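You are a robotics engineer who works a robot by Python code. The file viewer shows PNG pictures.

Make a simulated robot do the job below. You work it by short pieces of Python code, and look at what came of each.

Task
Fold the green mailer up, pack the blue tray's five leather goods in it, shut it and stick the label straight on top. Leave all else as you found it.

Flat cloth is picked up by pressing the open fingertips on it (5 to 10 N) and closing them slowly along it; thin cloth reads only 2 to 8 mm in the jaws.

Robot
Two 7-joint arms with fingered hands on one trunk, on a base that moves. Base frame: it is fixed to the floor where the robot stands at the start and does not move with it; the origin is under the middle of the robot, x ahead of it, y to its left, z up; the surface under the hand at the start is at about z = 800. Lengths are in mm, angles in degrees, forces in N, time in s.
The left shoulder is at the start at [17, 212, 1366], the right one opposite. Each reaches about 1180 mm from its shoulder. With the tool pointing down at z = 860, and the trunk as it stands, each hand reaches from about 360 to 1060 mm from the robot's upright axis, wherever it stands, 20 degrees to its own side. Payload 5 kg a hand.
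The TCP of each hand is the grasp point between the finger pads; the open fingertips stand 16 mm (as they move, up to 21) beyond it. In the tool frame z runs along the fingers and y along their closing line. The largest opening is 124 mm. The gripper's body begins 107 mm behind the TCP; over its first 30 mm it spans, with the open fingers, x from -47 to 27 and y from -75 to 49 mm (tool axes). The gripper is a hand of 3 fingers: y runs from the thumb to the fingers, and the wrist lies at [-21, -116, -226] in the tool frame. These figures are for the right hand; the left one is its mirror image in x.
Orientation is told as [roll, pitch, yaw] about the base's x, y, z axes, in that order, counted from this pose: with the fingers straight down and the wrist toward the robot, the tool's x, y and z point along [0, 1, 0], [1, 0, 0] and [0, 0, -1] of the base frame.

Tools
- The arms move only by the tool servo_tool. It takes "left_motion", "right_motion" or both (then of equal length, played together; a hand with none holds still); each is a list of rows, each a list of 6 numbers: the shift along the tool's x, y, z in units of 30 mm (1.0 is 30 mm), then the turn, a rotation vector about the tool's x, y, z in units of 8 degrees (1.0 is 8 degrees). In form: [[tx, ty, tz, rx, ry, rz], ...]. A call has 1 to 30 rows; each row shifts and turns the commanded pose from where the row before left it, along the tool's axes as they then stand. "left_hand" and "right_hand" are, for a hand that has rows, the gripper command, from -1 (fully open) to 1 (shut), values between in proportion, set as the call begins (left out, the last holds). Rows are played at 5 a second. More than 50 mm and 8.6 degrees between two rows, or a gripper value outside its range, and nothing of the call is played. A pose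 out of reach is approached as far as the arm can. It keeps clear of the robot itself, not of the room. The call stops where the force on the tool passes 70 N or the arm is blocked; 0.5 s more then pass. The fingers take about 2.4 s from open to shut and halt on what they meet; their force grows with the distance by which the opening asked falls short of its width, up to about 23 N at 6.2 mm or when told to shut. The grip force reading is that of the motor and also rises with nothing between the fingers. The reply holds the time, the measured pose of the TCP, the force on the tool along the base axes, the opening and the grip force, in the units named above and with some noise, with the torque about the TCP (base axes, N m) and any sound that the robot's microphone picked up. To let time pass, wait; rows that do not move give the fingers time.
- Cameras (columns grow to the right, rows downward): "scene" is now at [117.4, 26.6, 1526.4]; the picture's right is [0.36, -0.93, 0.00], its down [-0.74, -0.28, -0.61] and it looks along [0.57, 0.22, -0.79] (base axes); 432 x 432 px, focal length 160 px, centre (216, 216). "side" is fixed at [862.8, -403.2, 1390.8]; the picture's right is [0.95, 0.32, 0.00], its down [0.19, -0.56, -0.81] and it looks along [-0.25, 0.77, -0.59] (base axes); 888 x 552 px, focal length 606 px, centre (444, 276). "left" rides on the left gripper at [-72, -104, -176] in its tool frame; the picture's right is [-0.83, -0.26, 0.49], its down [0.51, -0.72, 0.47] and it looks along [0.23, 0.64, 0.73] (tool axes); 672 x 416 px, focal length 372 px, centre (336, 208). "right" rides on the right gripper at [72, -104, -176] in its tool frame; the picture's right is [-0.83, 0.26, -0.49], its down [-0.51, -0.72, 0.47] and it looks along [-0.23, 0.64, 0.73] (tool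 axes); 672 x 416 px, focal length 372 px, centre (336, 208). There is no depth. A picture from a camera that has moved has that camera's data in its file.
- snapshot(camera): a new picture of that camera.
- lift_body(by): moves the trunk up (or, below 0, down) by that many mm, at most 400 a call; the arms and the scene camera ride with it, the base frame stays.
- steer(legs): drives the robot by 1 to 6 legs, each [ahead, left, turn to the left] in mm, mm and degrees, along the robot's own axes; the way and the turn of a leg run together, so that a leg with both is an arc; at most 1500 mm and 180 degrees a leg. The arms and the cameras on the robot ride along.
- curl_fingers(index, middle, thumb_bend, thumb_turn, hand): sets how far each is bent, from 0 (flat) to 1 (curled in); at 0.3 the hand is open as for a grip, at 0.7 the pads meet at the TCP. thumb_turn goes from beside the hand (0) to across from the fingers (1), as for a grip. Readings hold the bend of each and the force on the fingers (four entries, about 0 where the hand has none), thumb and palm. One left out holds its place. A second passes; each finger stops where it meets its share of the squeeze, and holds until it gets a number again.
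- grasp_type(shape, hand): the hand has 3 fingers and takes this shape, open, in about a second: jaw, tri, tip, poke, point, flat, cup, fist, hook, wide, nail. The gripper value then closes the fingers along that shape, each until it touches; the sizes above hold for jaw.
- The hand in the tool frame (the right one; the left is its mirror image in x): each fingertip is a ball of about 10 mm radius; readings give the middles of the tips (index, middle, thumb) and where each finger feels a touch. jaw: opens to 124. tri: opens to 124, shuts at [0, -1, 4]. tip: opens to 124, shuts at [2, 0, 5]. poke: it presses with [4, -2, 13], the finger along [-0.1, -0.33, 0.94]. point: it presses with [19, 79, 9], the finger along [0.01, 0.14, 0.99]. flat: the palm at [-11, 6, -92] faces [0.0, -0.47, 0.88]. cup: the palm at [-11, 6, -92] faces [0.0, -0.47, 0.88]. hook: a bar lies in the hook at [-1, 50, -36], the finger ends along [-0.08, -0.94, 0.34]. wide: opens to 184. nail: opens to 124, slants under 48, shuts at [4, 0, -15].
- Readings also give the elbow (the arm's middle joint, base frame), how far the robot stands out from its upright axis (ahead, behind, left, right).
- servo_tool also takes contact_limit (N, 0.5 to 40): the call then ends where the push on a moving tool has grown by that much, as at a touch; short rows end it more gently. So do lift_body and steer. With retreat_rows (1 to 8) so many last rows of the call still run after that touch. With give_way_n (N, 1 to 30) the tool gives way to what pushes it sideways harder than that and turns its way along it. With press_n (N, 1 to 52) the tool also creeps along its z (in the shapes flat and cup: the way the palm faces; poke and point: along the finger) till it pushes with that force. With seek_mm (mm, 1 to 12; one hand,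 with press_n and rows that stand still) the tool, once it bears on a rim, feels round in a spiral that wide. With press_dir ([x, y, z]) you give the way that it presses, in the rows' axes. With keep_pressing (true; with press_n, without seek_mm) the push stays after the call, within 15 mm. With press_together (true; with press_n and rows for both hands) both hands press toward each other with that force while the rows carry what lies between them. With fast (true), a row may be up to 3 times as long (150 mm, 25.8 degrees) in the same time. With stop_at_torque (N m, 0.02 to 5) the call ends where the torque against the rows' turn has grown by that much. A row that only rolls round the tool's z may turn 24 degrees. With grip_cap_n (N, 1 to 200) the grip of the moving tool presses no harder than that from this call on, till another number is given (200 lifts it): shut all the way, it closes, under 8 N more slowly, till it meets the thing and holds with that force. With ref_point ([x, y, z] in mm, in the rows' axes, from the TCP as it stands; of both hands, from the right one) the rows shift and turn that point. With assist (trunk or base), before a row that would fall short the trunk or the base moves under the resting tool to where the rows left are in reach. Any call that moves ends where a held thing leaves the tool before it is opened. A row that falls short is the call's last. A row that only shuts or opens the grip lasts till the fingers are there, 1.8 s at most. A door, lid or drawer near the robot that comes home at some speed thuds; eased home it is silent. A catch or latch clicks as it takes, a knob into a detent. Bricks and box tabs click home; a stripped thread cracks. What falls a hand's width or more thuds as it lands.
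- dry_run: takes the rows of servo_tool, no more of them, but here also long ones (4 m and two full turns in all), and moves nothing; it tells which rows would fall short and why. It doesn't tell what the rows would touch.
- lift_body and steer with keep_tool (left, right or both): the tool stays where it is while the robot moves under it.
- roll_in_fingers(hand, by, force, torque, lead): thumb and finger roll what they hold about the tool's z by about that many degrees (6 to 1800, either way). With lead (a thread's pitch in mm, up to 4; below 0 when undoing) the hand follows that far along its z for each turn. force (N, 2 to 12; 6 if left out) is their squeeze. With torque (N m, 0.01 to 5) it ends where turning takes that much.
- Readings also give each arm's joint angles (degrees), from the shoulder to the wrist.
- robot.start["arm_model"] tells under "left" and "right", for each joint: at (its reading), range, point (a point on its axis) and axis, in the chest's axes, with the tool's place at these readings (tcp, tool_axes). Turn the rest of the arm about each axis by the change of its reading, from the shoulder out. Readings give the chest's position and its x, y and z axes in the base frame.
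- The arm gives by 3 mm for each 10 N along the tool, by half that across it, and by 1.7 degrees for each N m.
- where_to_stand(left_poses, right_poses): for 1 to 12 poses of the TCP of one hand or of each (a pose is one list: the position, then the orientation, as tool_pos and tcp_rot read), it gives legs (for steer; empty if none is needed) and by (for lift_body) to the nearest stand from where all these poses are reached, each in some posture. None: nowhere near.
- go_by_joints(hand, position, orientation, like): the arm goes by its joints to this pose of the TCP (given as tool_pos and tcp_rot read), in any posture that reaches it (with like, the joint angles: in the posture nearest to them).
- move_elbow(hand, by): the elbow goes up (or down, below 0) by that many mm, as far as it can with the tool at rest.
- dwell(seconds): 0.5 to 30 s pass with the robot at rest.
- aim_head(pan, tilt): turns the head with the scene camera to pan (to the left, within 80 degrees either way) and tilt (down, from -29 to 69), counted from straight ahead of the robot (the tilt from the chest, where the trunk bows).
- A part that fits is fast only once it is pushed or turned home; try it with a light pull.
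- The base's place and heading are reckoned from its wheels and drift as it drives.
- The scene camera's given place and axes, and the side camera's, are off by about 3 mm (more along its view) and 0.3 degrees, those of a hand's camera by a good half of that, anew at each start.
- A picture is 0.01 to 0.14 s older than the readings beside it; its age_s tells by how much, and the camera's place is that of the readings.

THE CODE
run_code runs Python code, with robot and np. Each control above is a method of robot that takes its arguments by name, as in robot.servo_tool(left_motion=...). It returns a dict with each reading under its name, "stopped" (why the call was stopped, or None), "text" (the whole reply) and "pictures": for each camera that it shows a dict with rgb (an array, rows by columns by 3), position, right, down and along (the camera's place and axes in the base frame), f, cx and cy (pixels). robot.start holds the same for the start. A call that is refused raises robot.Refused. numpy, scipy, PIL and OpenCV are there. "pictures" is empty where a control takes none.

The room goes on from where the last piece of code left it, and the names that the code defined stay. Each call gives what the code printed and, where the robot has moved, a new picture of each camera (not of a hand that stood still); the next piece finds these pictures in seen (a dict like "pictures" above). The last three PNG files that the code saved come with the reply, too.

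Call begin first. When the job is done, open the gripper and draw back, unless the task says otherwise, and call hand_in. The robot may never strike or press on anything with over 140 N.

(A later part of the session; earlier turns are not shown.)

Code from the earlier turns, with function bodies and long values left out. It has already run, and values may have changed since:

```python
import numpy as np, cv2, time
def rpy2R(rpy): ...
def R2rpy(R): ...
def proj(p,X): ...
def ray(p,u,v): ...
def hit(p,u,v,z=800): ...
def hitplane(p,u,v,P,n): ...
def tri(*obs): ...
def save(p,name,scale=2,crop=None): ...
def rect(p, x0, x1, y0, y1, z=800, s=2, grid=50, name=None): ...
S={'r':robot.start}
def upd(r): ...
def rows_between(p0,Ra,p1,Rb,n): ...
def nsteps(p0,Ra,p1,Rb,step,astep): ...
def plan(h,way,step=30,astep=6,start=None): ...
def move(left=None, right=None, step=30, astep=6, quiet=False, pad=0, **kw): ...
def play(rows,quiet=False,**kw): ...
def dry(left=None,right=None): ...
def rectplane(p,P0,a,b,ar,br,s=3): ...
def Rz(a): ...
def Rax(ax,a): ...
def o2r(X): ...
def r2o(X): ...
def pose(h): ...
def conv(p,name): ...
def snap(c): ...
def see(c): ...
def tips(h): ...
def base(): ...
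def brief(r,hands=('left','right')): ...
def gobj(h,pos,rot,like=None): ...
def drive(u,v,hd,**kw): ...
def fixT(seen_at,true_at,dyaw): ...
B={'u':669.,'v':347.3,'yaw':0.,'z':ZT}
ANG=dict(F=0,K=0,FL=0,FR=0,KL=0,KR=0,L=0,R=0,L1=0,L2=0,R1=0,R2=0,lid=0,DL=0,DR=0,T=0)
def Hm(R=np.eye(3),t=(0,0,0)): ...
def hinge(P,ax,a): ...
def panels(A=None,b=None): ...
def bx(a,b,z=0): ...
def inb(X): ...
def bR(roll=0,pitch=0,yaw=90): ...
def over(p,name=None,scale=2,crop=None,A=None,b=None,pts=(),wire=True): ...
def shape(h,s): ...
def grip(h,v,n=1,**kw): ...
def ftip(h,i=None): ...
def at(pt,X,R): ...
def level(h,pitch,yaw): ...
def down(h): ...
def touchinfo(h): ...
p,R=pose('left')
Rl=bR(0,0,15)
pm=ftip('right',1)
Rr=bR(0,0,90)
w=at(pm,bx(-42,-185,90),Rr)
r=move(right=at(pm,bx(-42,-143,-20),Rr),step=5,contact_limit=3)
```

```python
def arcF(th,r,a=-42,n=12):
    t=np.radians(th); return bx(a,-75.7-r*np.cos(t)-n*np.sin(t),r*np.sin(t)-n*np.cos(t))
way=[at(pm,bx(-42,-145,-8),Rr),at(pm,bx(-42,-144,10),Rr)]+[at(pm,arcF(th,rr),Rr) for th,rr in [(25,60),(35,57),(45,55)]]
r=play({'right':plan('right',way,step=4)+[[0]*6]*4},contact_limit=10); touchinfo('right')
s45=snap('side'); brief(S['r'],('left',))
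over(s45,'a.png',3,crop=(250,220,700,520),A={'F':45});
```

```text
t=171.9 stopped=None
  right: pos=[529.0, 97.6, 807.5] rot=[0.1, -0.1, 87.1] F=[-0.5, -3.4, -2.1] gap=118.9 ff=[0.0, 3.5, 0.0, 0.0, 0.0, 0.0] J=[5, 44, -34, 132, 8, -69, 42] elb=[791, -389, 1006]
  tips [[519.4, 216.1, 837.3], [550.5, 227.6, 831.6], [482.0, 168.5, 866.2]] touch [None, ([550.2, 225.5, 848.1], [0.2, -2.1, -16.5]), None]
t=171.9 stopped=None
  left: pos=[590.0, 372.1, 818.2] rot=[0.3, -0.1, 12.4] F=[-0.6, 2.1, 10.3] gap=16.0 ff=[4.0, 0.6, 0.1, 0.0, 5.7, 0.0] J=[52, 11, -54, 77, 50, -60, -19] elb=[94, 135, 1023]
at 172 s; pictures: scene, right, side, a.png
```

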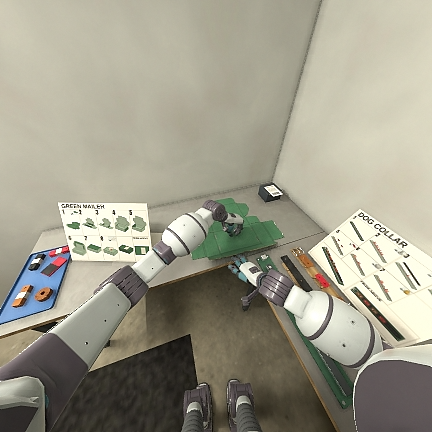

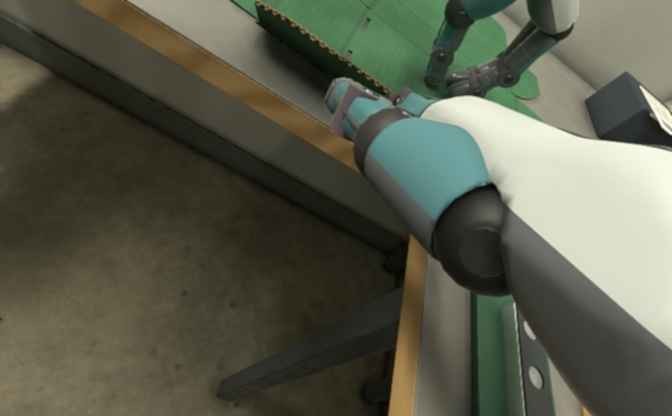

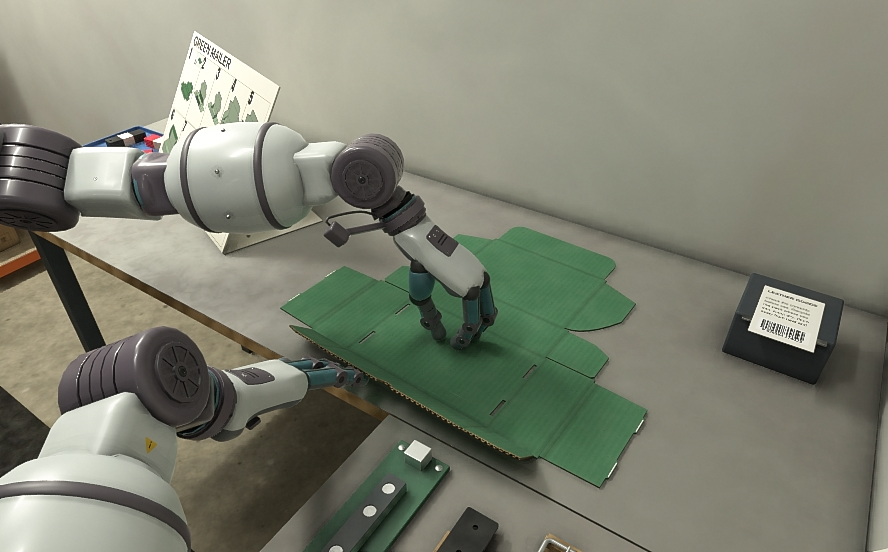

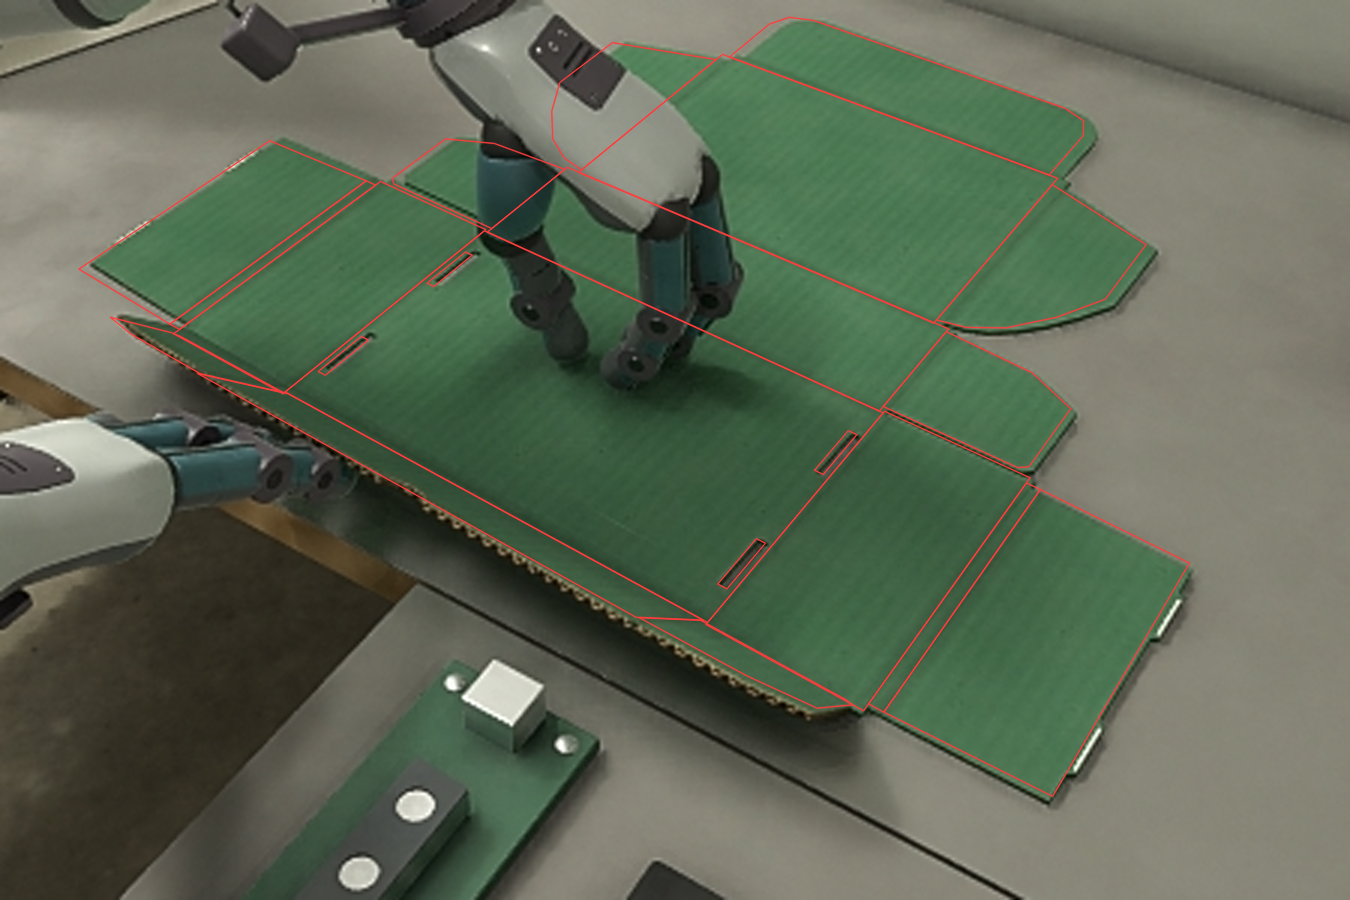

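```python
r=play({'left':[[0]*6]*5},press_n=16,keep_pressing=True)
way=[at(pm,arcF(th,52,a=a,n=14),Rr) for th,a in [(55,-36),(65,-30),(75,-24),(85,-20),(95,-20)]]
r=play({'right':plan('right',way,step=4)+[[0]*6]*4},contact_limit=10); touchinfo('right')
s95=snap('side'); brief(S['r'],('left',))
log=[]
for th in (88,81,74,67,60,50):
    r=move(right=at(pm,arcF(th,52,a=-20,n=14),Rr),step=4,pad=4,quiet=True); print(th,inb(tips('right')[1]).round(1),r['right_finger forces'],r['right_mean force'])
sR=snap('side')
over(s95,'a.png',3,crop=(250,220,700,520),A={'F':95}); over(sR,'b.png',3,crop=(250,220,700,520),A={'F':65});
```

```text
t=173.4 stopped=None
  left: pos=[590.4, 372.1, 818.1] rot=[0.3, -0.1, 12.4] F=[-1.4, 2.3, 15.6] gap=15.7 ff=[4.6, 0.7, 0.0, 0.0, 11.4, 0.1] J=[52, 11, -54, 77, 50, -60, -19] elb=[96, 138, 1025]
t=177.8 stopped=None
  right: pos=[554.0, 134.2, 835.2] rot=[-0.1, -0.3, 87.5] F=[-0.8, -3.5, -1.1] gap=118.9 ff=[0.1, 2.8, 0.1, 0.0, 0.0, 0.0] J=[10, 45, -32, 130, 14, -70, 39] elb=[806, -355, 1011]
  tips [[542.1, 253.8, 867.0], [577.0, 266.2, 860.3], [506.3, 204.6, 894.0]] touch [None, ([579.7, 276.6, 860.6], [-2.2, 10.5, -0.2]), None]
t=177.8 stopped=None
  left: pos=[589.9, 372.5, 818.7] rot=[0.3, -0.1, 12.4] F=[-0.6, 2.3, 15.2] gap=15.7 ff=[5.0, 0.3, 0.0, 0.1, 9.4, 0.0] J=[52, 11, -54, 77, 50, -60, -19] elb=[96, 138, 1025]
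88 [-18.8 -92.8  52.3] [0.0, 2.5, 0.1, 0.0, 0.1, 0.0] [-0.83, -2.22, 0.5]
81 [-19.9 -97.   47.7] [0.0, 1.6, 0.0, 0.0, 0.1, 0.1] [-0.57, -1.5, 0.43]
74 [ -19.5 -102.2   44.9] [0.0, 1.6, 0.0, 0.0, 0.0, 0.0] [-0.6, -0.8, -0.21]
67 [ -19.7 -110.2   41.8] [0.1, 0.5, 0.0, 0.0, 0.0, 0.0] [0.22, 0.02, 0.15]
60 [ -19.9 -112.3   39.2] [0.0, 0.1, 0.1, 0.0, 0.0, 0.1] [-0.09, -0.22, -0.07]
50 [ -18.7 -120.6   28.4] [0.1, 0.0, 0.0, 0.0, 0.0, 0.0] [-0.02, -0.02, -0.19]
at 187 s; pictures: scene, right, side, a.png, b.png
```

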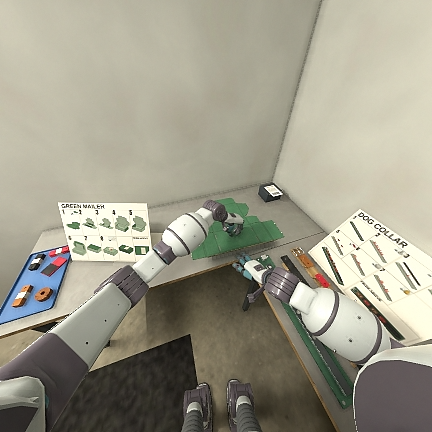

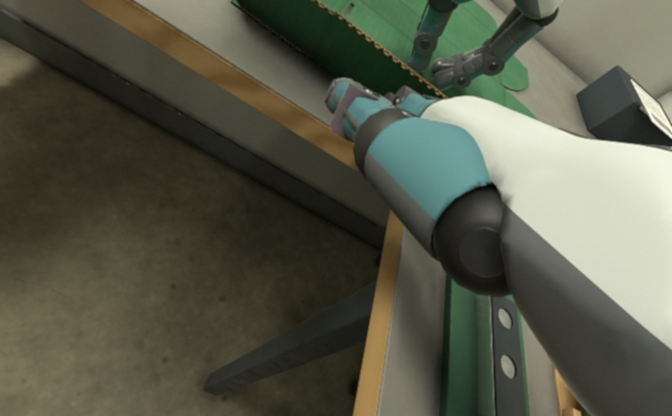

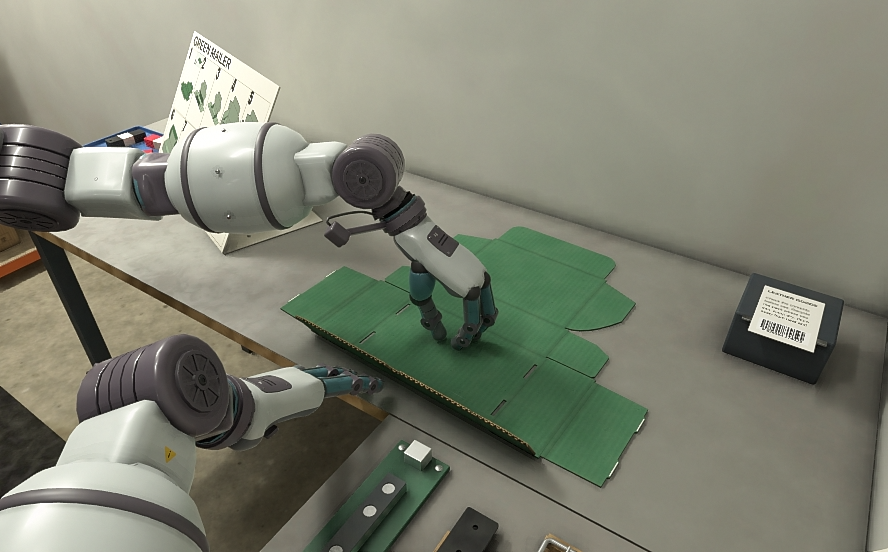

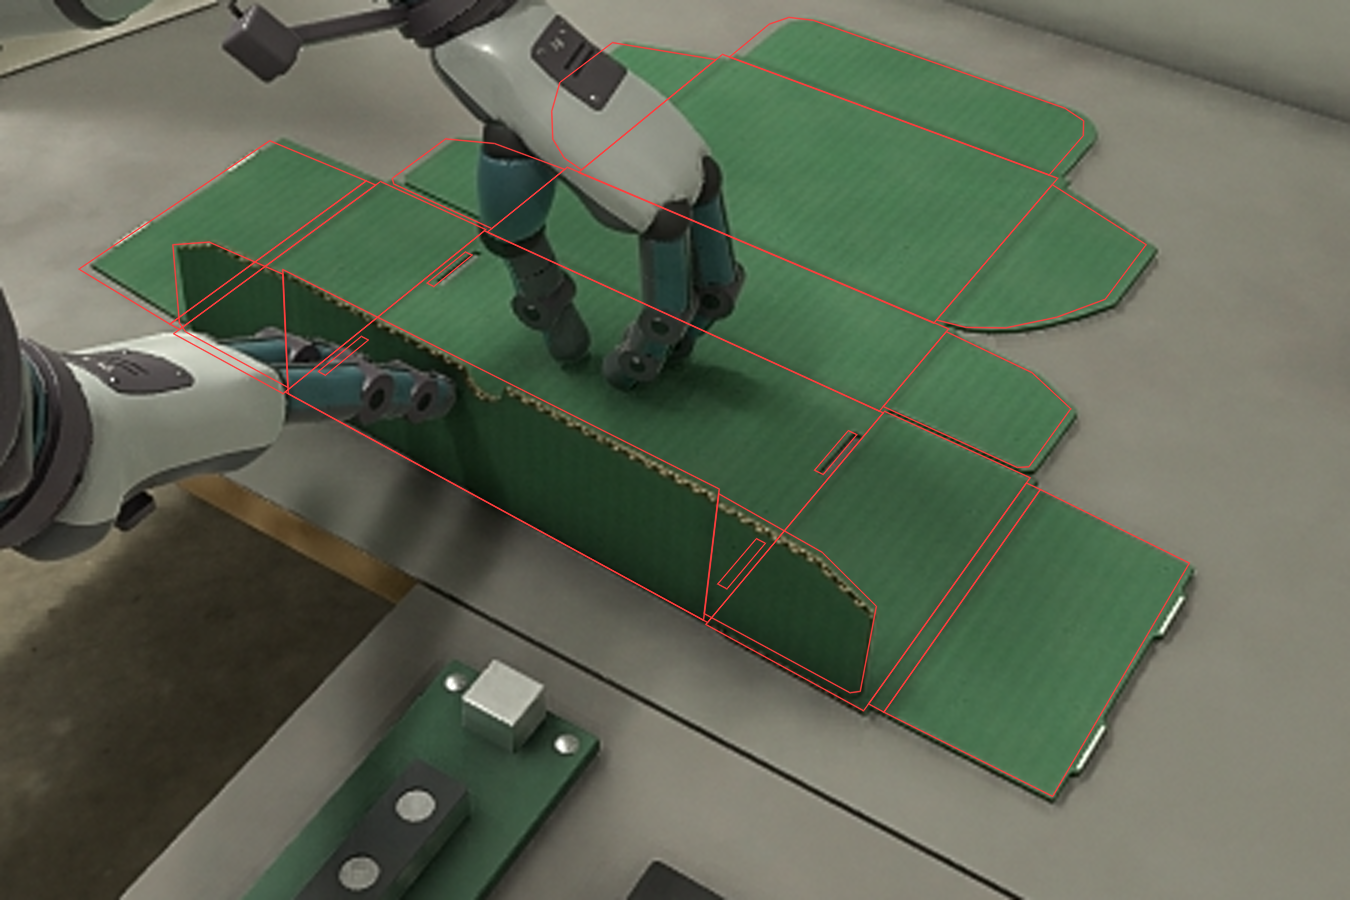

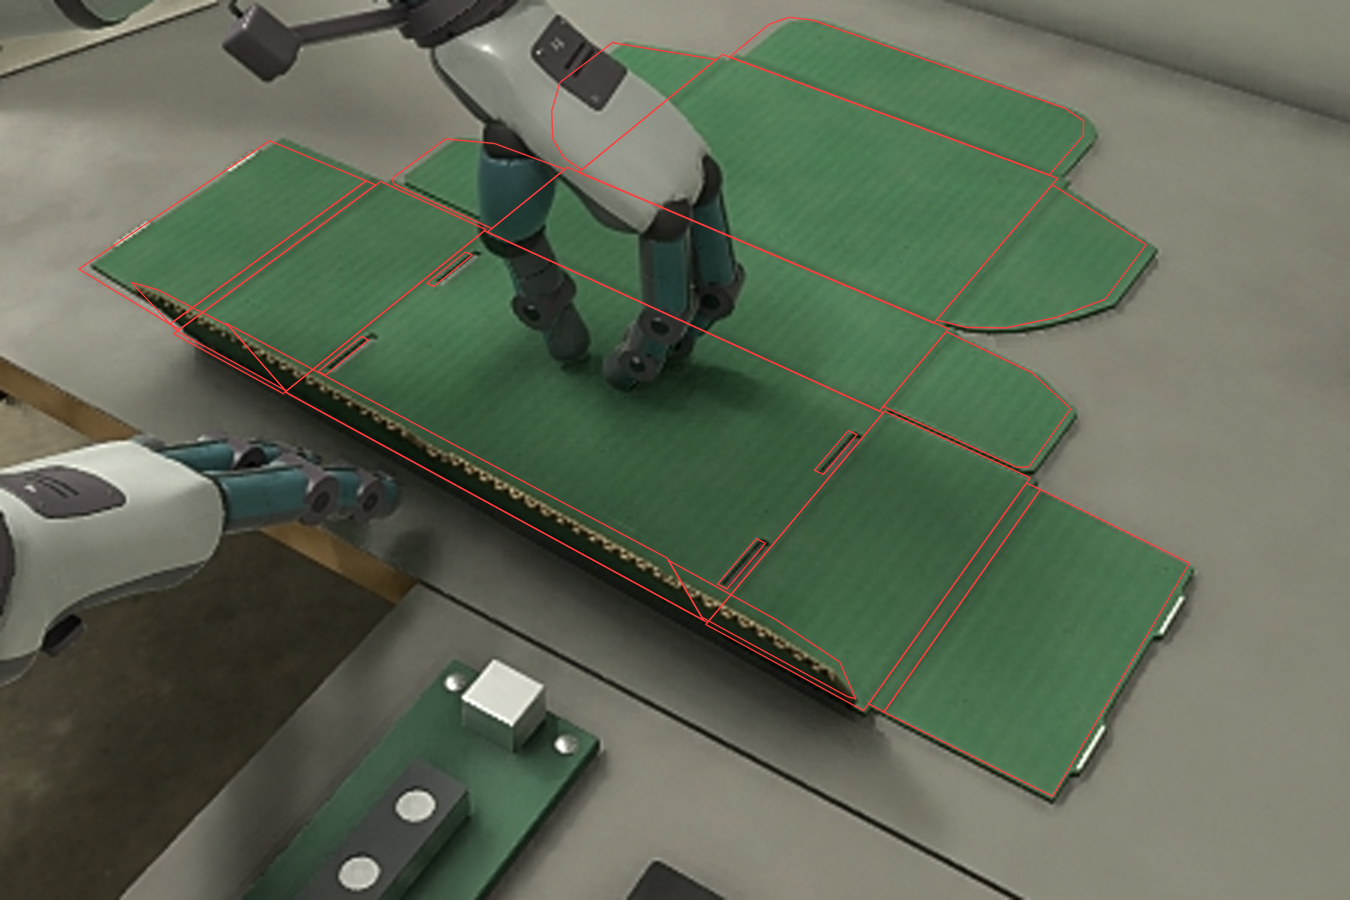

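```python
lib7 = r'''
from scipy.optimize import minimize
from scipy.ndimage import map_coordinates
def prep(p,sig):
    key=('g',sig)
    if key not in p:
        im=np.asarray(p['rgb']).astype(np.float32)+12
        ch=[np.log(im[...,1])*0.6,np.log(im[...,1]/im[...,0])*1.5]
        G=[]
        for c in ch:
            c=cv2.GaussianBlur(c,(0,0),sig)
            G.append((cv2.Sobel(c,cv2.CV_32F,1,0)/8*sig,cv2.Sobel(c,cv2.CV_32F,0,1)/8*sig))
        g=cv2.GaussianBlur((np.log(im[...,1]/im[...,0])>0.2).astype(np.float32),(0,0),1.5+sig)
        p[key]=(G,np.clip(g*3,0,1))
    return p[key]
def visible(p,X,PN,own):
    o=p['position']; vis=np.ones(len(X),bool)
    for n,P in PN.items():
        if n.startswith('slot'): continue
        e1=P[1]-P[0]; e1/=np.linalg.norm(e1); nr=np.cross(e1,P[-1]-P[0]); nr/=np.linalg.norm(nr); e2=np.cross(nr,e1)
        d=X-o; den=d@nr; t=((P[0]-o)@nr)/np.where(abs(den)<1e-6,1e-6,den)
        m=(t>0)&((1-t)*np.linalg.norm(d,axis=1)>5)
        if not m.any(): continue
        Q=o+d[m]*t[m,None]-P[0]; q=np.stack([Q@e1,Q@e2],1); poly=np.stack([(P-P[0])@e1,(P-P[0])@e2],1)
        ed=np.roll(poly,-1,0)-poly; cr=ed[None,:,0]*(q[:,None,1]-poly[None,:,1])-ed[None,:,1]*(q[:,None,0]-poly[None,:,0])
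        ins=(cr>0).all(1)|(cr<0).all(1); idx=np.where(m)[0]; vis[idx[ins]]=False
    return vis
def samples(PN,names,N):
    X=[];D=[]
    for n in names:
        P=PN[n]
        for i in range(len(P)):
            a,b=P[i],P[(i+1)%len(P)]; k=max(1,int(round(np.linalg.norm(b-a)/N)))
            t=(np.arange(k)+.5)/k; X.append(a+t[:,None]*(b-a)); D.append(np.tile((b-a)/np.linalg.norm(b-a),(k,1)))
    return np.vstack(X),np.vstack(D)
def score(p,X,D,sig,vis):
    G,g=prep(p,sig); uv=proj(p,X)-0.5; t=proj(p,X+D)-0.5-uv; L=np.linalg.norm(t,axis=1)+1e-9; t/=L[:,None]
    c=[uv[:,1],uv[:,0]]; f=lambda im:map_coordinates(im,c,order=1,cval=0)
    s=0
    for gx,gy in G: s=s+(f(gx)*t[:,1]-f(gy)*t[:,0])**2
    return float((np.tanh(np.sqrt(s)/0.08)*f(g)*vis*(((X-p['position'])@p['along'])>30)).sum())
def fit(ps,keys,names=None,sigs=(2.5,1.0),A=None,b=None,store=False,quiet=False):
    if isinstance(ps,dict): ps=[ps]
    A={**ANG,**(A or {})}; b={**B,**(b or {})}
    def setx(x):
        for k,v in zip(keys,x): (b if k in b else A)[k]=float(v)
    x=np.array([b[k] if k in b else A[k] for k in keys],float); st=np.array([0.7 if k=='yaw' else 2.5 for k in keys])
    for sig in sigs:
        setx(x); PN=panels(A,b); nm=names or list(PN); X,D=samples(PN,nm,4.01); V=[visible(p,X,PN,None) for p in ps]
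        def f(x):
            setx(x); X,D=samples(panels(A,b),nm,4.01); return -sum(score(p,X,D,sig,v) for p,v in zip(ps,V))
        o=minimize(f,x,method='Nelder-Mead',options=dict(initial_simplex=np.vstack([x,x+np.diag(st*sig/1.5)]),xatol=0.08,fatol=0.05,maxfev=250)); x=o.x
    setx(x)
    if not quiet: print('fit',[p['name'] for p in ps],{k:round(float(v),1) for k,v in zip(keys,x)},round(-o.fun))
    if store:
        for k,v in zip(keys,x): (B if k in B else ANG)[k]=float(v)
    return A,b
def scan(ps,key,rng,names,A=None,b=None,sig=1.0):
    if isinstance(ps,dict): ps=[ps]
    A={**ANG,**(A or {})}; out=[]; vals=np.arange(*rng)
    for v in vals:
        A[key]=v; PN=panels(A,b); X,D=samples(PN,names,3.01); out.append(sum(score(p,X,D,sig,visible(p,X,PN,None)) for p in ps))
    out=np.array(out); pk=[i for i in range(len(out)) if out[i]>=out[max(0,i-2):i+3].max()]; pk.sort(key=lambda i:-out[i])
    print('scan',key,[(float(vals[i]),round(out[i],1)) for i in pk[:3]]); return float(vals[pk[0]])
'''
open('lib7.py','w').write(lib7); exec(lib7)
flat=['base','K','KL','KR','lid','T','DL','DR','L','L2','R','R2','slotL1','slotL-1','slotR1','slotR-1']
A_,bs=fit(sR,['u','v','yaw'],flat,A={'F':63})
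scan(sR,'F',(50,80,0.5),['F','FL','FR'],b=bs); scan(s95,'F',(80,110,0.5),['F','FL','FR'],b=bs)
way=[at(pm,arcF(th,52,a=-20,n=14),Rr) for th in (65,80,95,105,113,120)]
r=play({'right':plan('right',way,step=4)+[[0]*6]*4},contact_limit=10); touchinfo('right')
s120=snap('side')
r=play({'right':plan('right',[at(pm,arcF(th,52,a=-20,n=14),Rr) for th in (105,90,70)],step=5)+[[0]*6]*2})
sR=snap('side')
a1=scan(s120,'F',(100,140,0.5),['F','FL','FR'],b=bs); a2=scan(sR,'F',(70,105,0.5),['F','FL','FR'],b=bs)
over(s120,'a.png',3,crop=(250,220,700,520),A={'F':a1},b=bs); over(sR,'b.png',3,crop=(250,220,700,520),A={'F':a2},b=bs);
```

```text
fit ['side'] {'u': 601.1, 'v': 353.6, 'yaw': -3.9} 637
scan F [(59.5, np.float64(336.1)), (51.0, np.float64(275.8))]
scan F [(85.5, np.float64(225.4)), (90.5, np.float64(219.4)), (109.5, np.float64(97.7))]
t=192.3 stopped=None
  right: pos=[552.7, 156.0, 832.1] rot=[0.1, -0.3, 87.1] F=[-0.4, -2.8, 0.9] gap=118.9 ff=[0.0, 4.3, 0.1, 0.0, 0.0, 0.0] J=[13, 43, -33, 128, 14, -71, 38] elb=[794, -339, 1000]
  tips [[541.8, 275.7, 864.0], [574.4, 286.3, 858.3], [505.8, 226.8, 891.0]] touch [None, ([580.7, 298.1, 857.3], [-5.7, 12.1, 1.0]), None]
t=195.0 stopped=None
  right: pos=[552.6, 113.2, 823.4] rot=[0.0, 0.1, 87.1] F=[-0.2, 0.3, 0.5] gap=118.9 ff=[0.0, 0.0, 0.0, 0.1, 0.1, 0.0] J=[7, 46, -32, 131, 12, -69, 41] elb=[807, -375, 1019]
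scan F [(105.0, np.float64(178.5)), (111.0, np.float64(165.2)), (133.0, np.float64(96.8))]
scan F [(73.0, np.float64(244.4)), (76.0, np.float64(243.3)), (104.5, np.float64(97.1))]
at 195 s; pictures: scene, right, side, a.png, b.png
```

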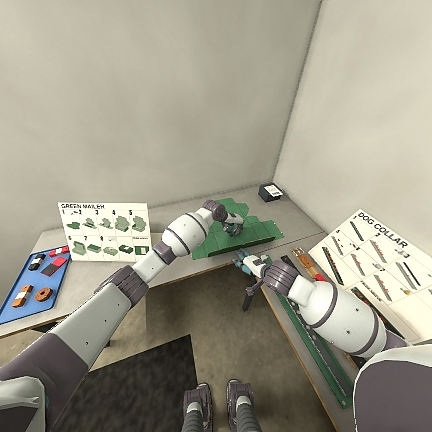

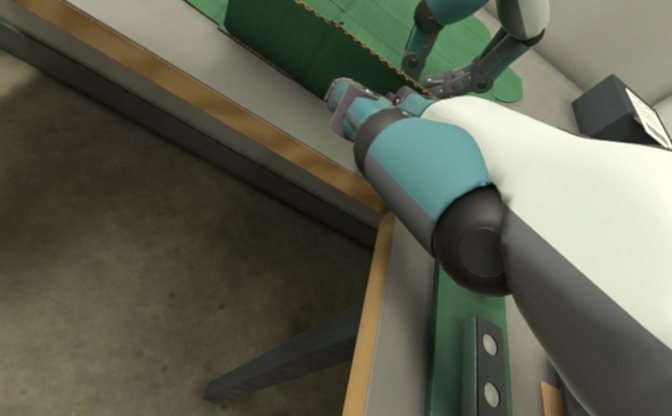

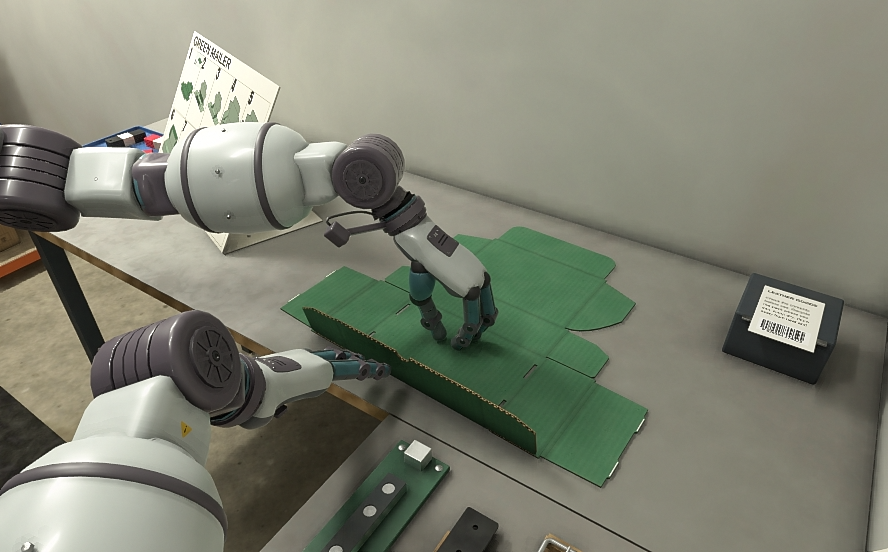

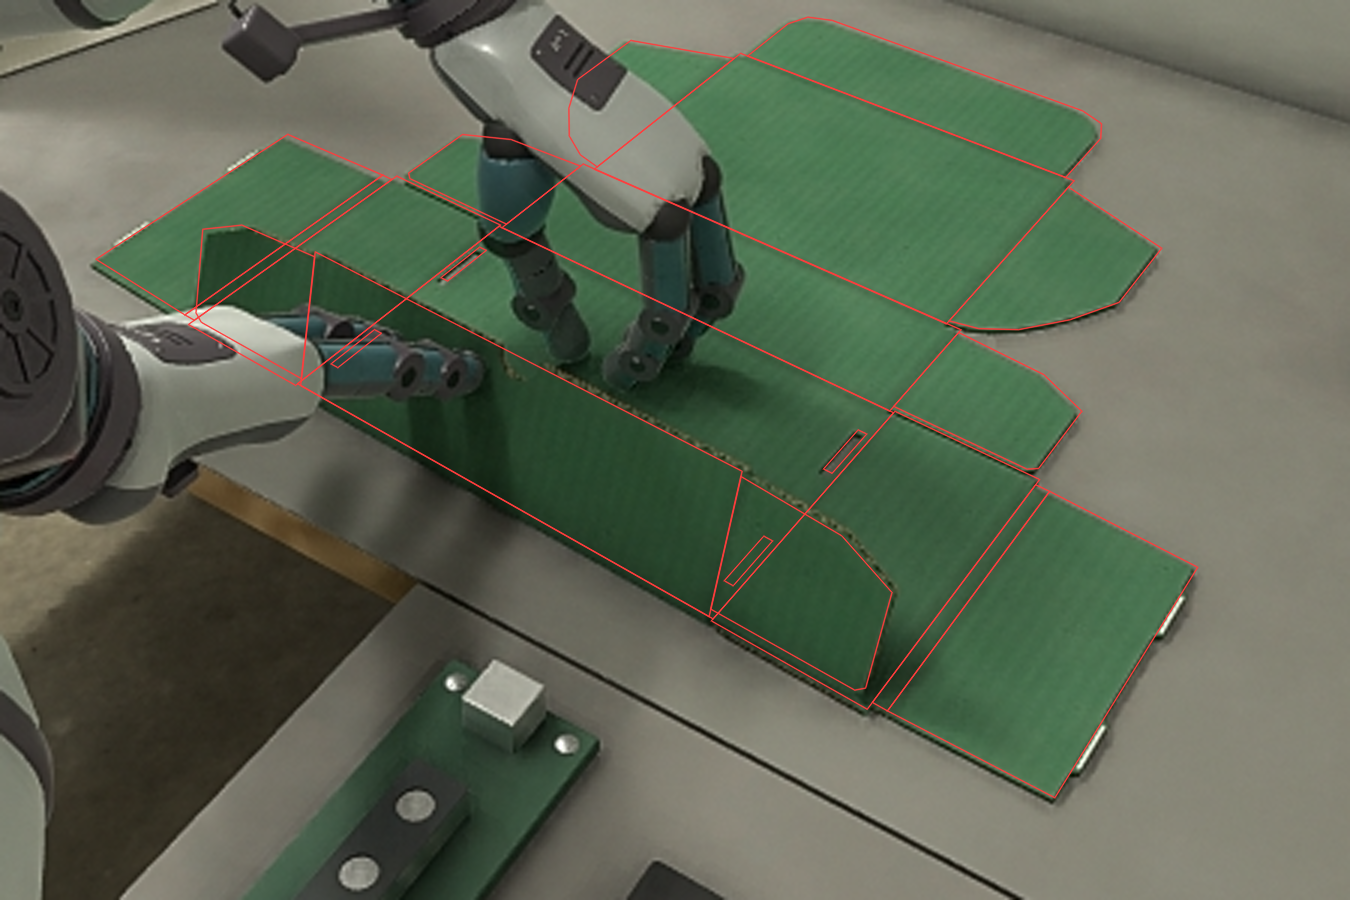

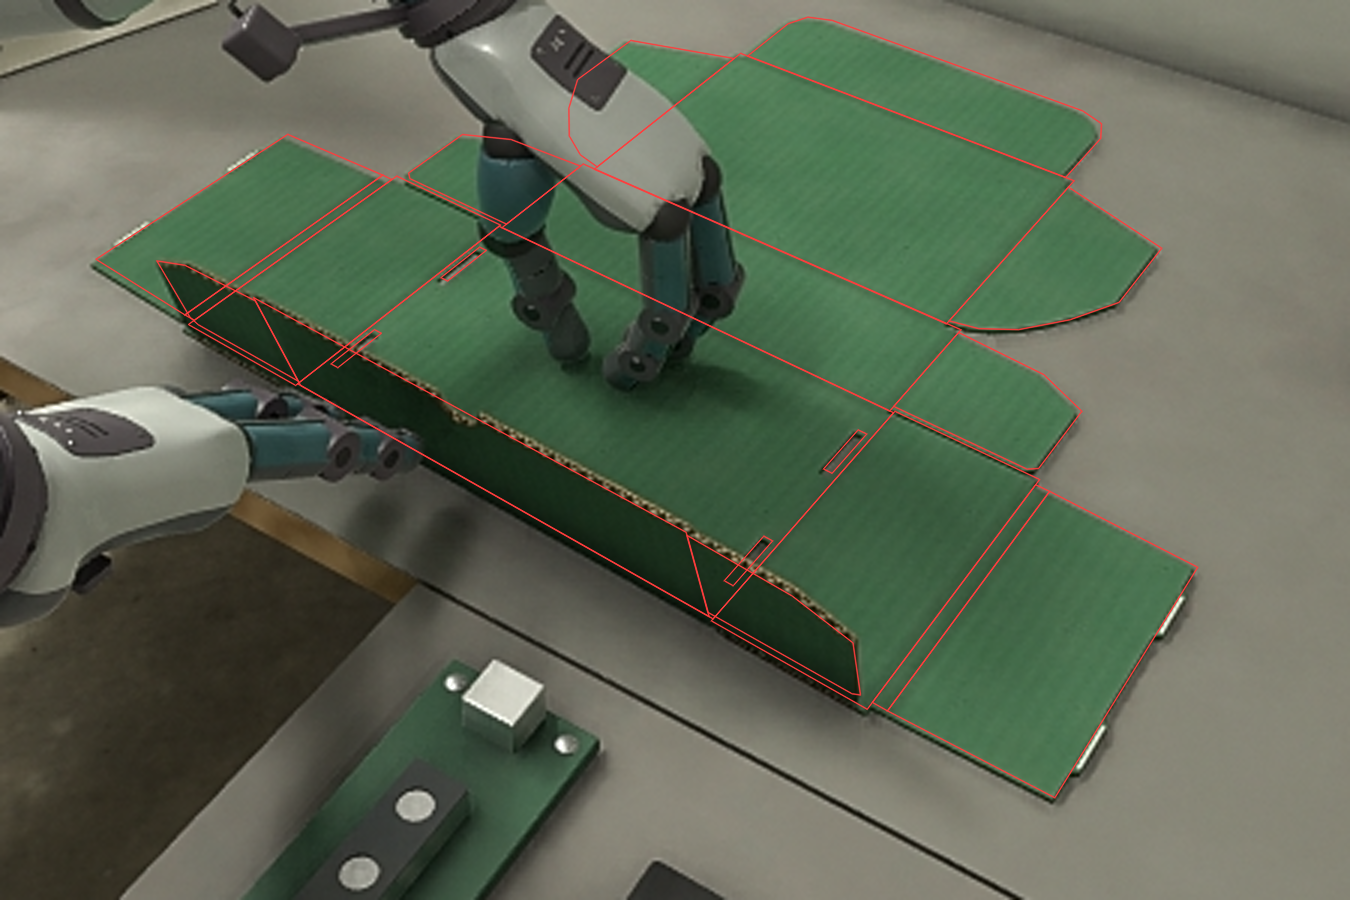

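```python
S['St']=np.array([0,0,1.])
sR=conv(sR['raw'],'side')
A_,bs=fit(sR,['u','v','yaw'],flat,A={'F':78},b={'u':600.5,'v':350.5,'yaw':-3.5},sigs=(0.8,))
fit(snap('left'),['u','v','yaw'],flat,A={'F':78},b=bs,sigs=(2,1.0))
scan(sR,'F',(70,105,0.5),['F','FL','FR'],b=bs)
B.update(u=bs['u'],v=bs['v'],yaw=bs['yaw'])
way=[at(pm,arcF(th,52,a=-20,n=13),Rr) for th in (85,100,110,120,127,132)]
r=play({'right':plan('right',way,step=4)+[[0]*6]*4},contact_limit=10); touchinfo('right')
s120=snap('side')
r=play({'right':plan('right',[at(pm,arcF(th,52,a=-20,n=14),Rr) for th in (115,100,75)],step=5)+[[0]*6]*2})
sR=snap('side')
a1=scan(s120,'F',(100,140,0.5),['F','FL','FR'],b=bs); a2=scan(sR,'F',(70,105,0.5),['F','FL','FR'],b=bs)
over(s120,'a.png',3,crop=(250,220,700,520),A={'F':a1},b=bs); over(sR,'b.png',3,crop=(250,220,700,520),A={'F':a2},b=bs);
```

```text
fit ['side'] {'u': 601.1, 'v': 351.3, 'yaw': -3.7} 600
fit ['left'] {'u': 602.2, 'v': 354.9, 'yaw': -4.4} 201
scan F [(78.0, np.float64(286.9)), (75.0, np.float64(285.8))]
t=200.0 stopped=None
  right: pos=[554.8, 171.8, 826.7] rot=[-0.0, -0.1, 87.1] F=[-0.1, -4.5, 0.6] gap=118.9 ff=[0.0, 5.7, 0.1, 0.0, 0.1, 0.0] J=[14, 42, -33, 126, 15, -70, 38] elb=[792, -323, 1000]
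  tips [[543.9, 291.7, 858.1], [576.6, 302.2, 851.0], [507.7, 242.8, 885.3]] touch [None, ([577.5, 312.5, 850.4], [-0.3, 10.3, 0.6]), None]
t=203.0 stopped=None
  right: pos=[555.3, 121.7, 824.0] rot=[0.1, 0.3, 87.3] F=[-0.2, 0.4, -0.0] gap=118.9 ff=[0.0, 0.0, 0.1, 0.0, 0.0, 0.0] J=[9, 46, -32, 130, 13, -69, 40] elb=[808, -365, 1016]
scan F [(123.0, np.float64(189.0)), (100.5, np.float64(121.8))]
scan F [(88.0, np.float64(258.8)), (92.0, np.float64(258.6)), (70.0, np.float64(143.4))]
at 203 s; pictures: scene, right, side, a.png, b.png
```

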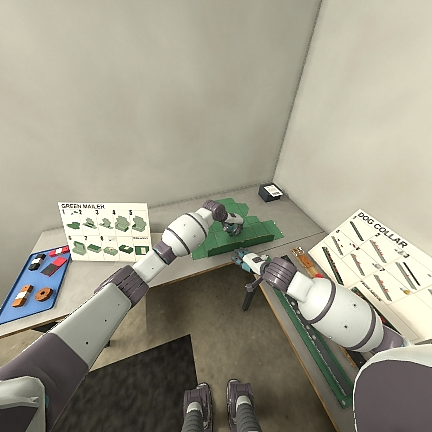

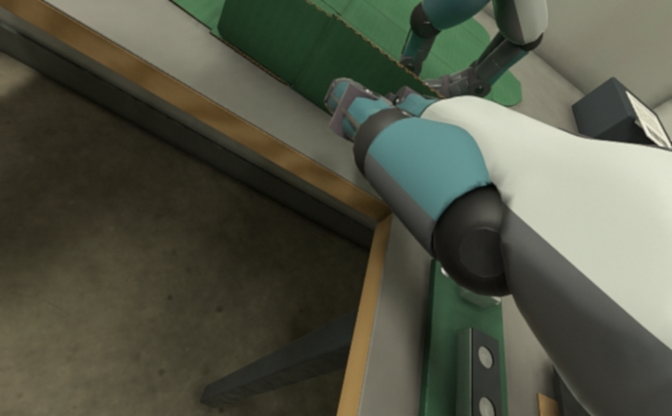

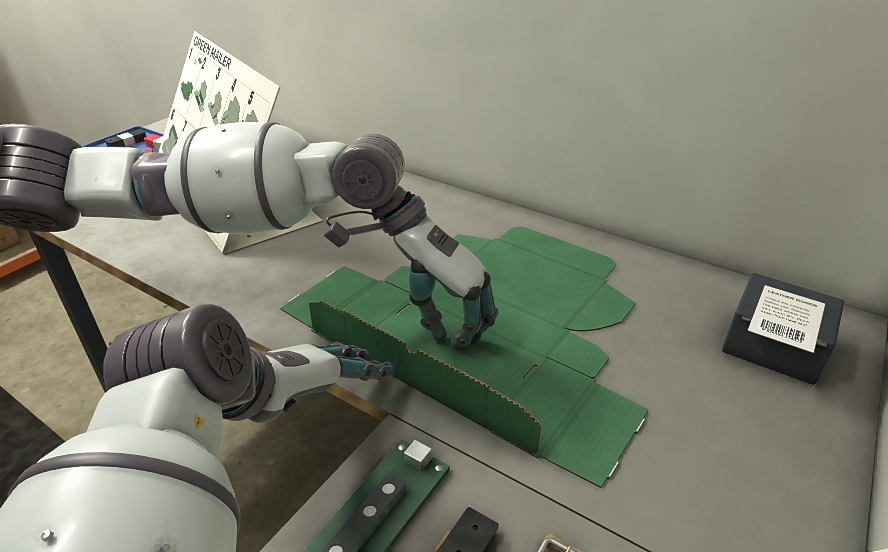

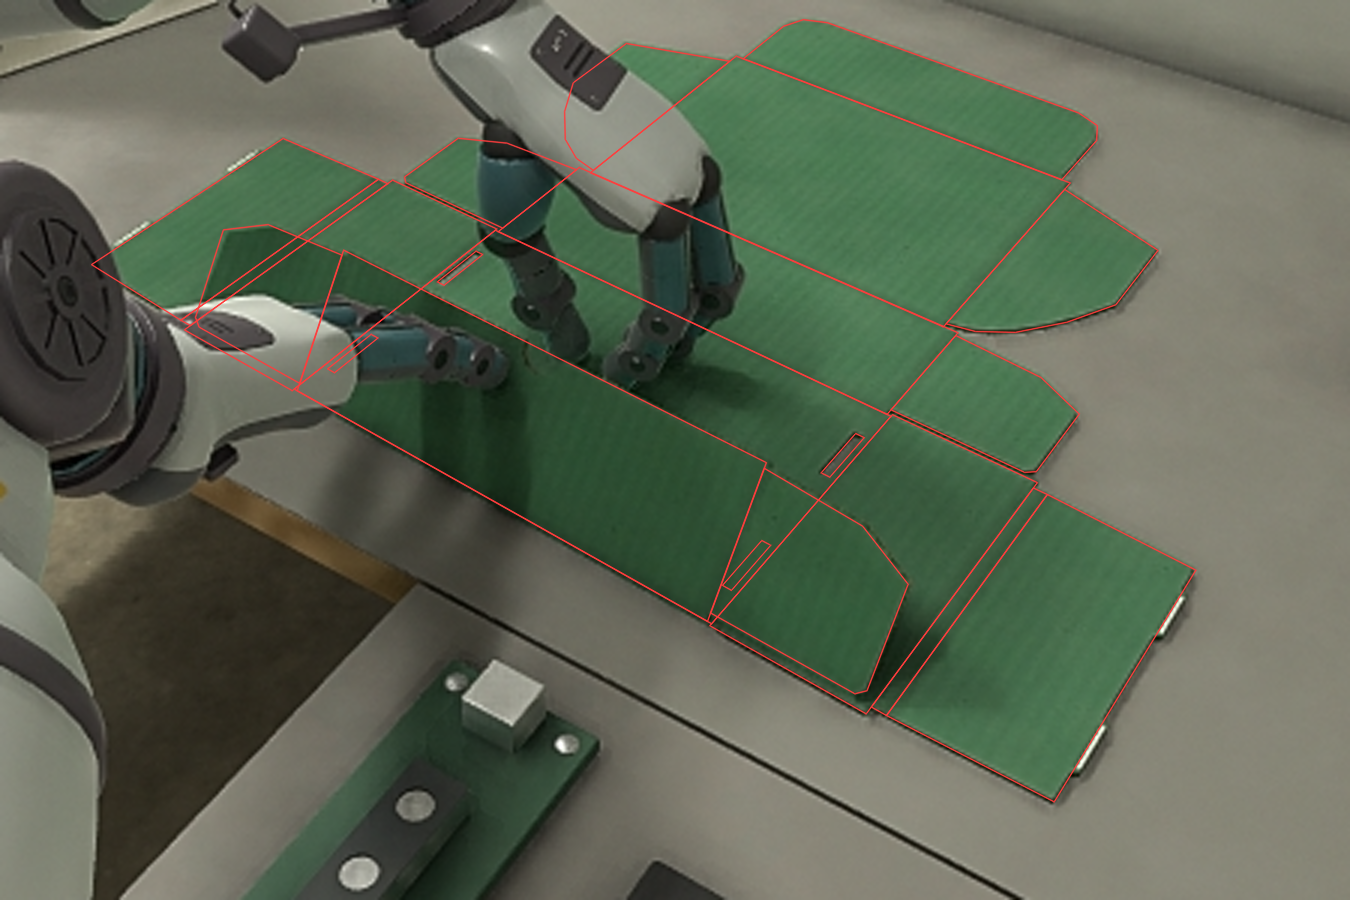

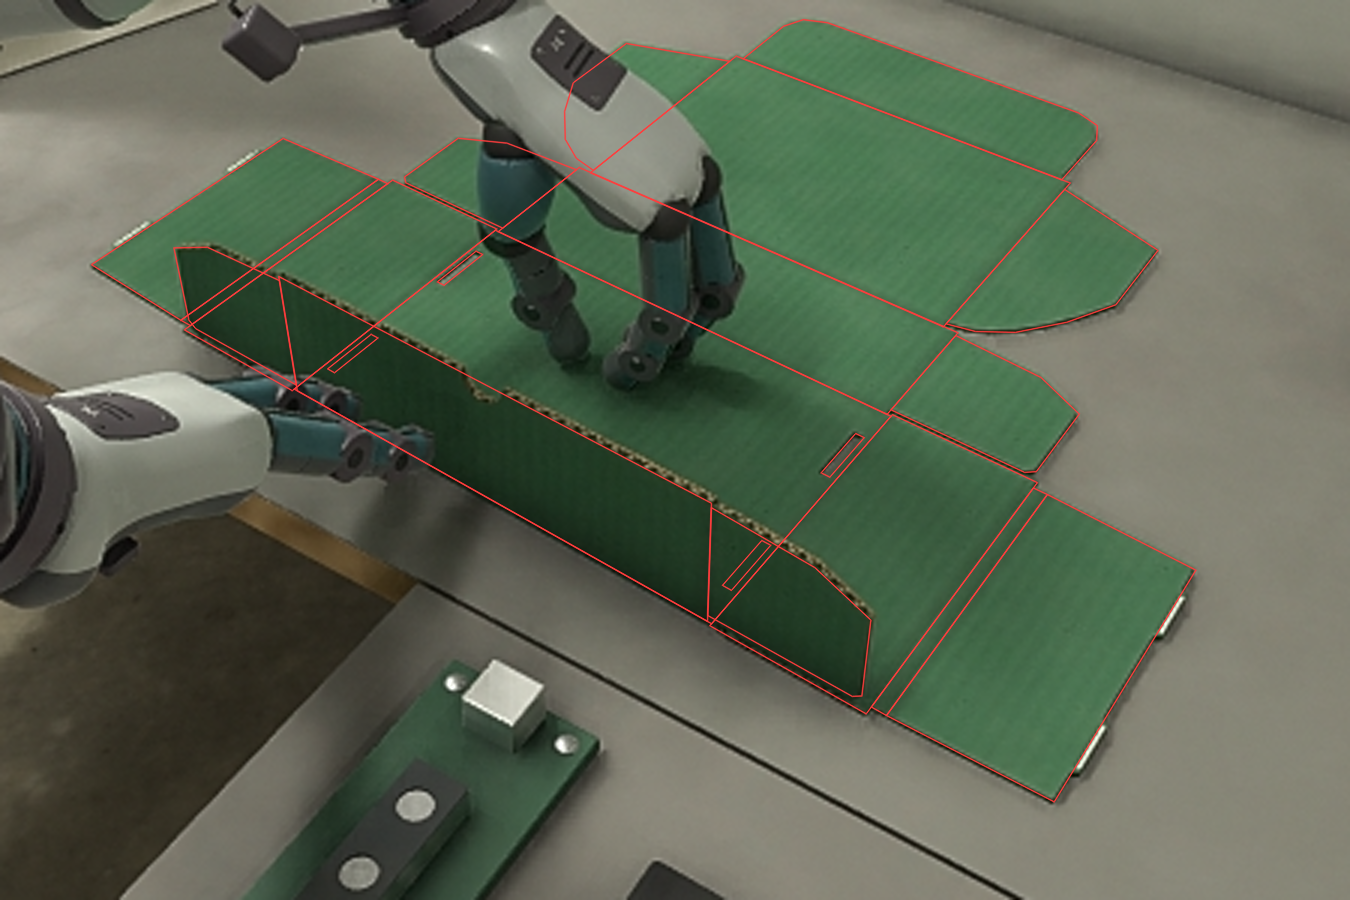

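```python
ANG['F']=90
p,R=pose('right'); r=move(right=(p+[0,-15,0],None)); r=move(right=(p+[60,30,150],None))
p,R=pose('left'); r=move(left=(p+[0,0,120],None))
r=move(left=((450,290,980),(0,0,35)),right=((660,220,1000),(0,0,90)))
r=shape('right','nail'); r=grip('right',0.4,2)
r=drive(285,-140,base()[1])
ps=[snap(c) for c in('side','left','right')]
for p in ps: fit(p,['u','v','yaw'],None,sigs=(4,2,1))
over(ps[1],'a.png',2); over(ps[2],'b.png',2);
```

```text
t=203.6 stopped=None
  right: pos=[553.9, 106.1, 824.8] rot=[0.1, 0.2, 87.2] F=[0.3, 0.6, 0.0] gap=118.9 ff=[0.0, 0.0, 0.0, 0.0, 0.0, 0.1] J=[7, 47, -32, 132, 12, -69, 41] elb=[811, -378, 1020]
t=205.2 stopped=None
  right: pos=[614.8, 150.5, 973.7] rot=[0.2, 0.4, 87.3] F=[0.1, 0.5, -0.3] gap=118.9 ff=[0.1, 0.1, 0.0, 0.0, 0.1, 0.0] J=[19, 53, -23, 137, 34, -80, 38] elb=[866, -319, 1076]
t=207.2 stopped=None
  left: pos=[590.3, 369.8, 931.3] rot=[0.3, 0.1, 12.5] F=[1.1, -0.3, -1.2] gap=15.0 ff=[0.0, 0.1, 0.0, 0.0, 0.0, 0.0] J=[57, 12, -52, 86, 51, -70, -12] elb=[91, 164, 1053]
t=209.5 stopped=None
  left: pos=[451.8, 292.8, 977.3] rot=[-0.1, 0.0, 34.6] F=[-0.1, -0.6, 0.1] gap=15.0 ff=[0.0, 0.1, 0.1, 0.0, 0.0, 0.0] J=[46, 26, -46, 116, 37, -82, 17] elb=[-40, 113, 1016]
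  right: pos=[659.4, 217.8, 999.3] rot=[0.1, -0.1, 90.0] F=[-0.1, 0.3, 0.4] gap=118.9 ff=[0.1, 0.0, 0.0, 0.0, 0.0, 0.1] J=[28, 52, -22, 127, 42, -78, 30] elb=[871, -270, 1084]
t=212.8 stopped=None
  right: pos=[659.3, 217.9, 999.3] rot=[0.0, 0.0, 90.0] F=[-0.1, -0.1, 0.0] gap=38.0 ff=[0.0, 0.0, 0.1, 0.1, 0.0, 0.0] J=[28, 52, -22, 127, 42, -78, 30] elb=[871, -270, 1084]
t=214.7 stopped=None
  left: pos=[460.4, 422.4, 977.3] rot=[-0.1, 0.0, 34.6] F=[-0.2, 0.1, -0.3] gap=15.0 ff=[0.1, 0.0, 0.1, 0.0, 0.0, 0.1] J=[46, 26, -46, 116, 37, -82, 17] elb=[-28, 242, 1018]
  right: pos=[668.1, 348.9, 1001.0] rot=[0.0, 0.0, 90.0] F=[0.1, -1.1, 0.6] gap=37.9 ff=[0.0, 0.1, 0.1, 0.0, 0.0, 0.2] J=[29, 52, -22, 127, 42, -78, 30] elb=[880, -143, 1084]
base (array([ 280.86112982, -142.61312953]), np.float64(75.9))
fit ['side'] {'u': 601.0, 'v': 350.0, 'yaw': -3.8} 376
fit ['left'] {'u': 599.5, 'v': 351.1, 'yaw': -3.6} 629
fit ['right'] {'u': 602.2, 'v': 349.0, 'yaw': -3.1} 434
at 215 s; pictures: scene, right, left, side, a.png, b.png
```

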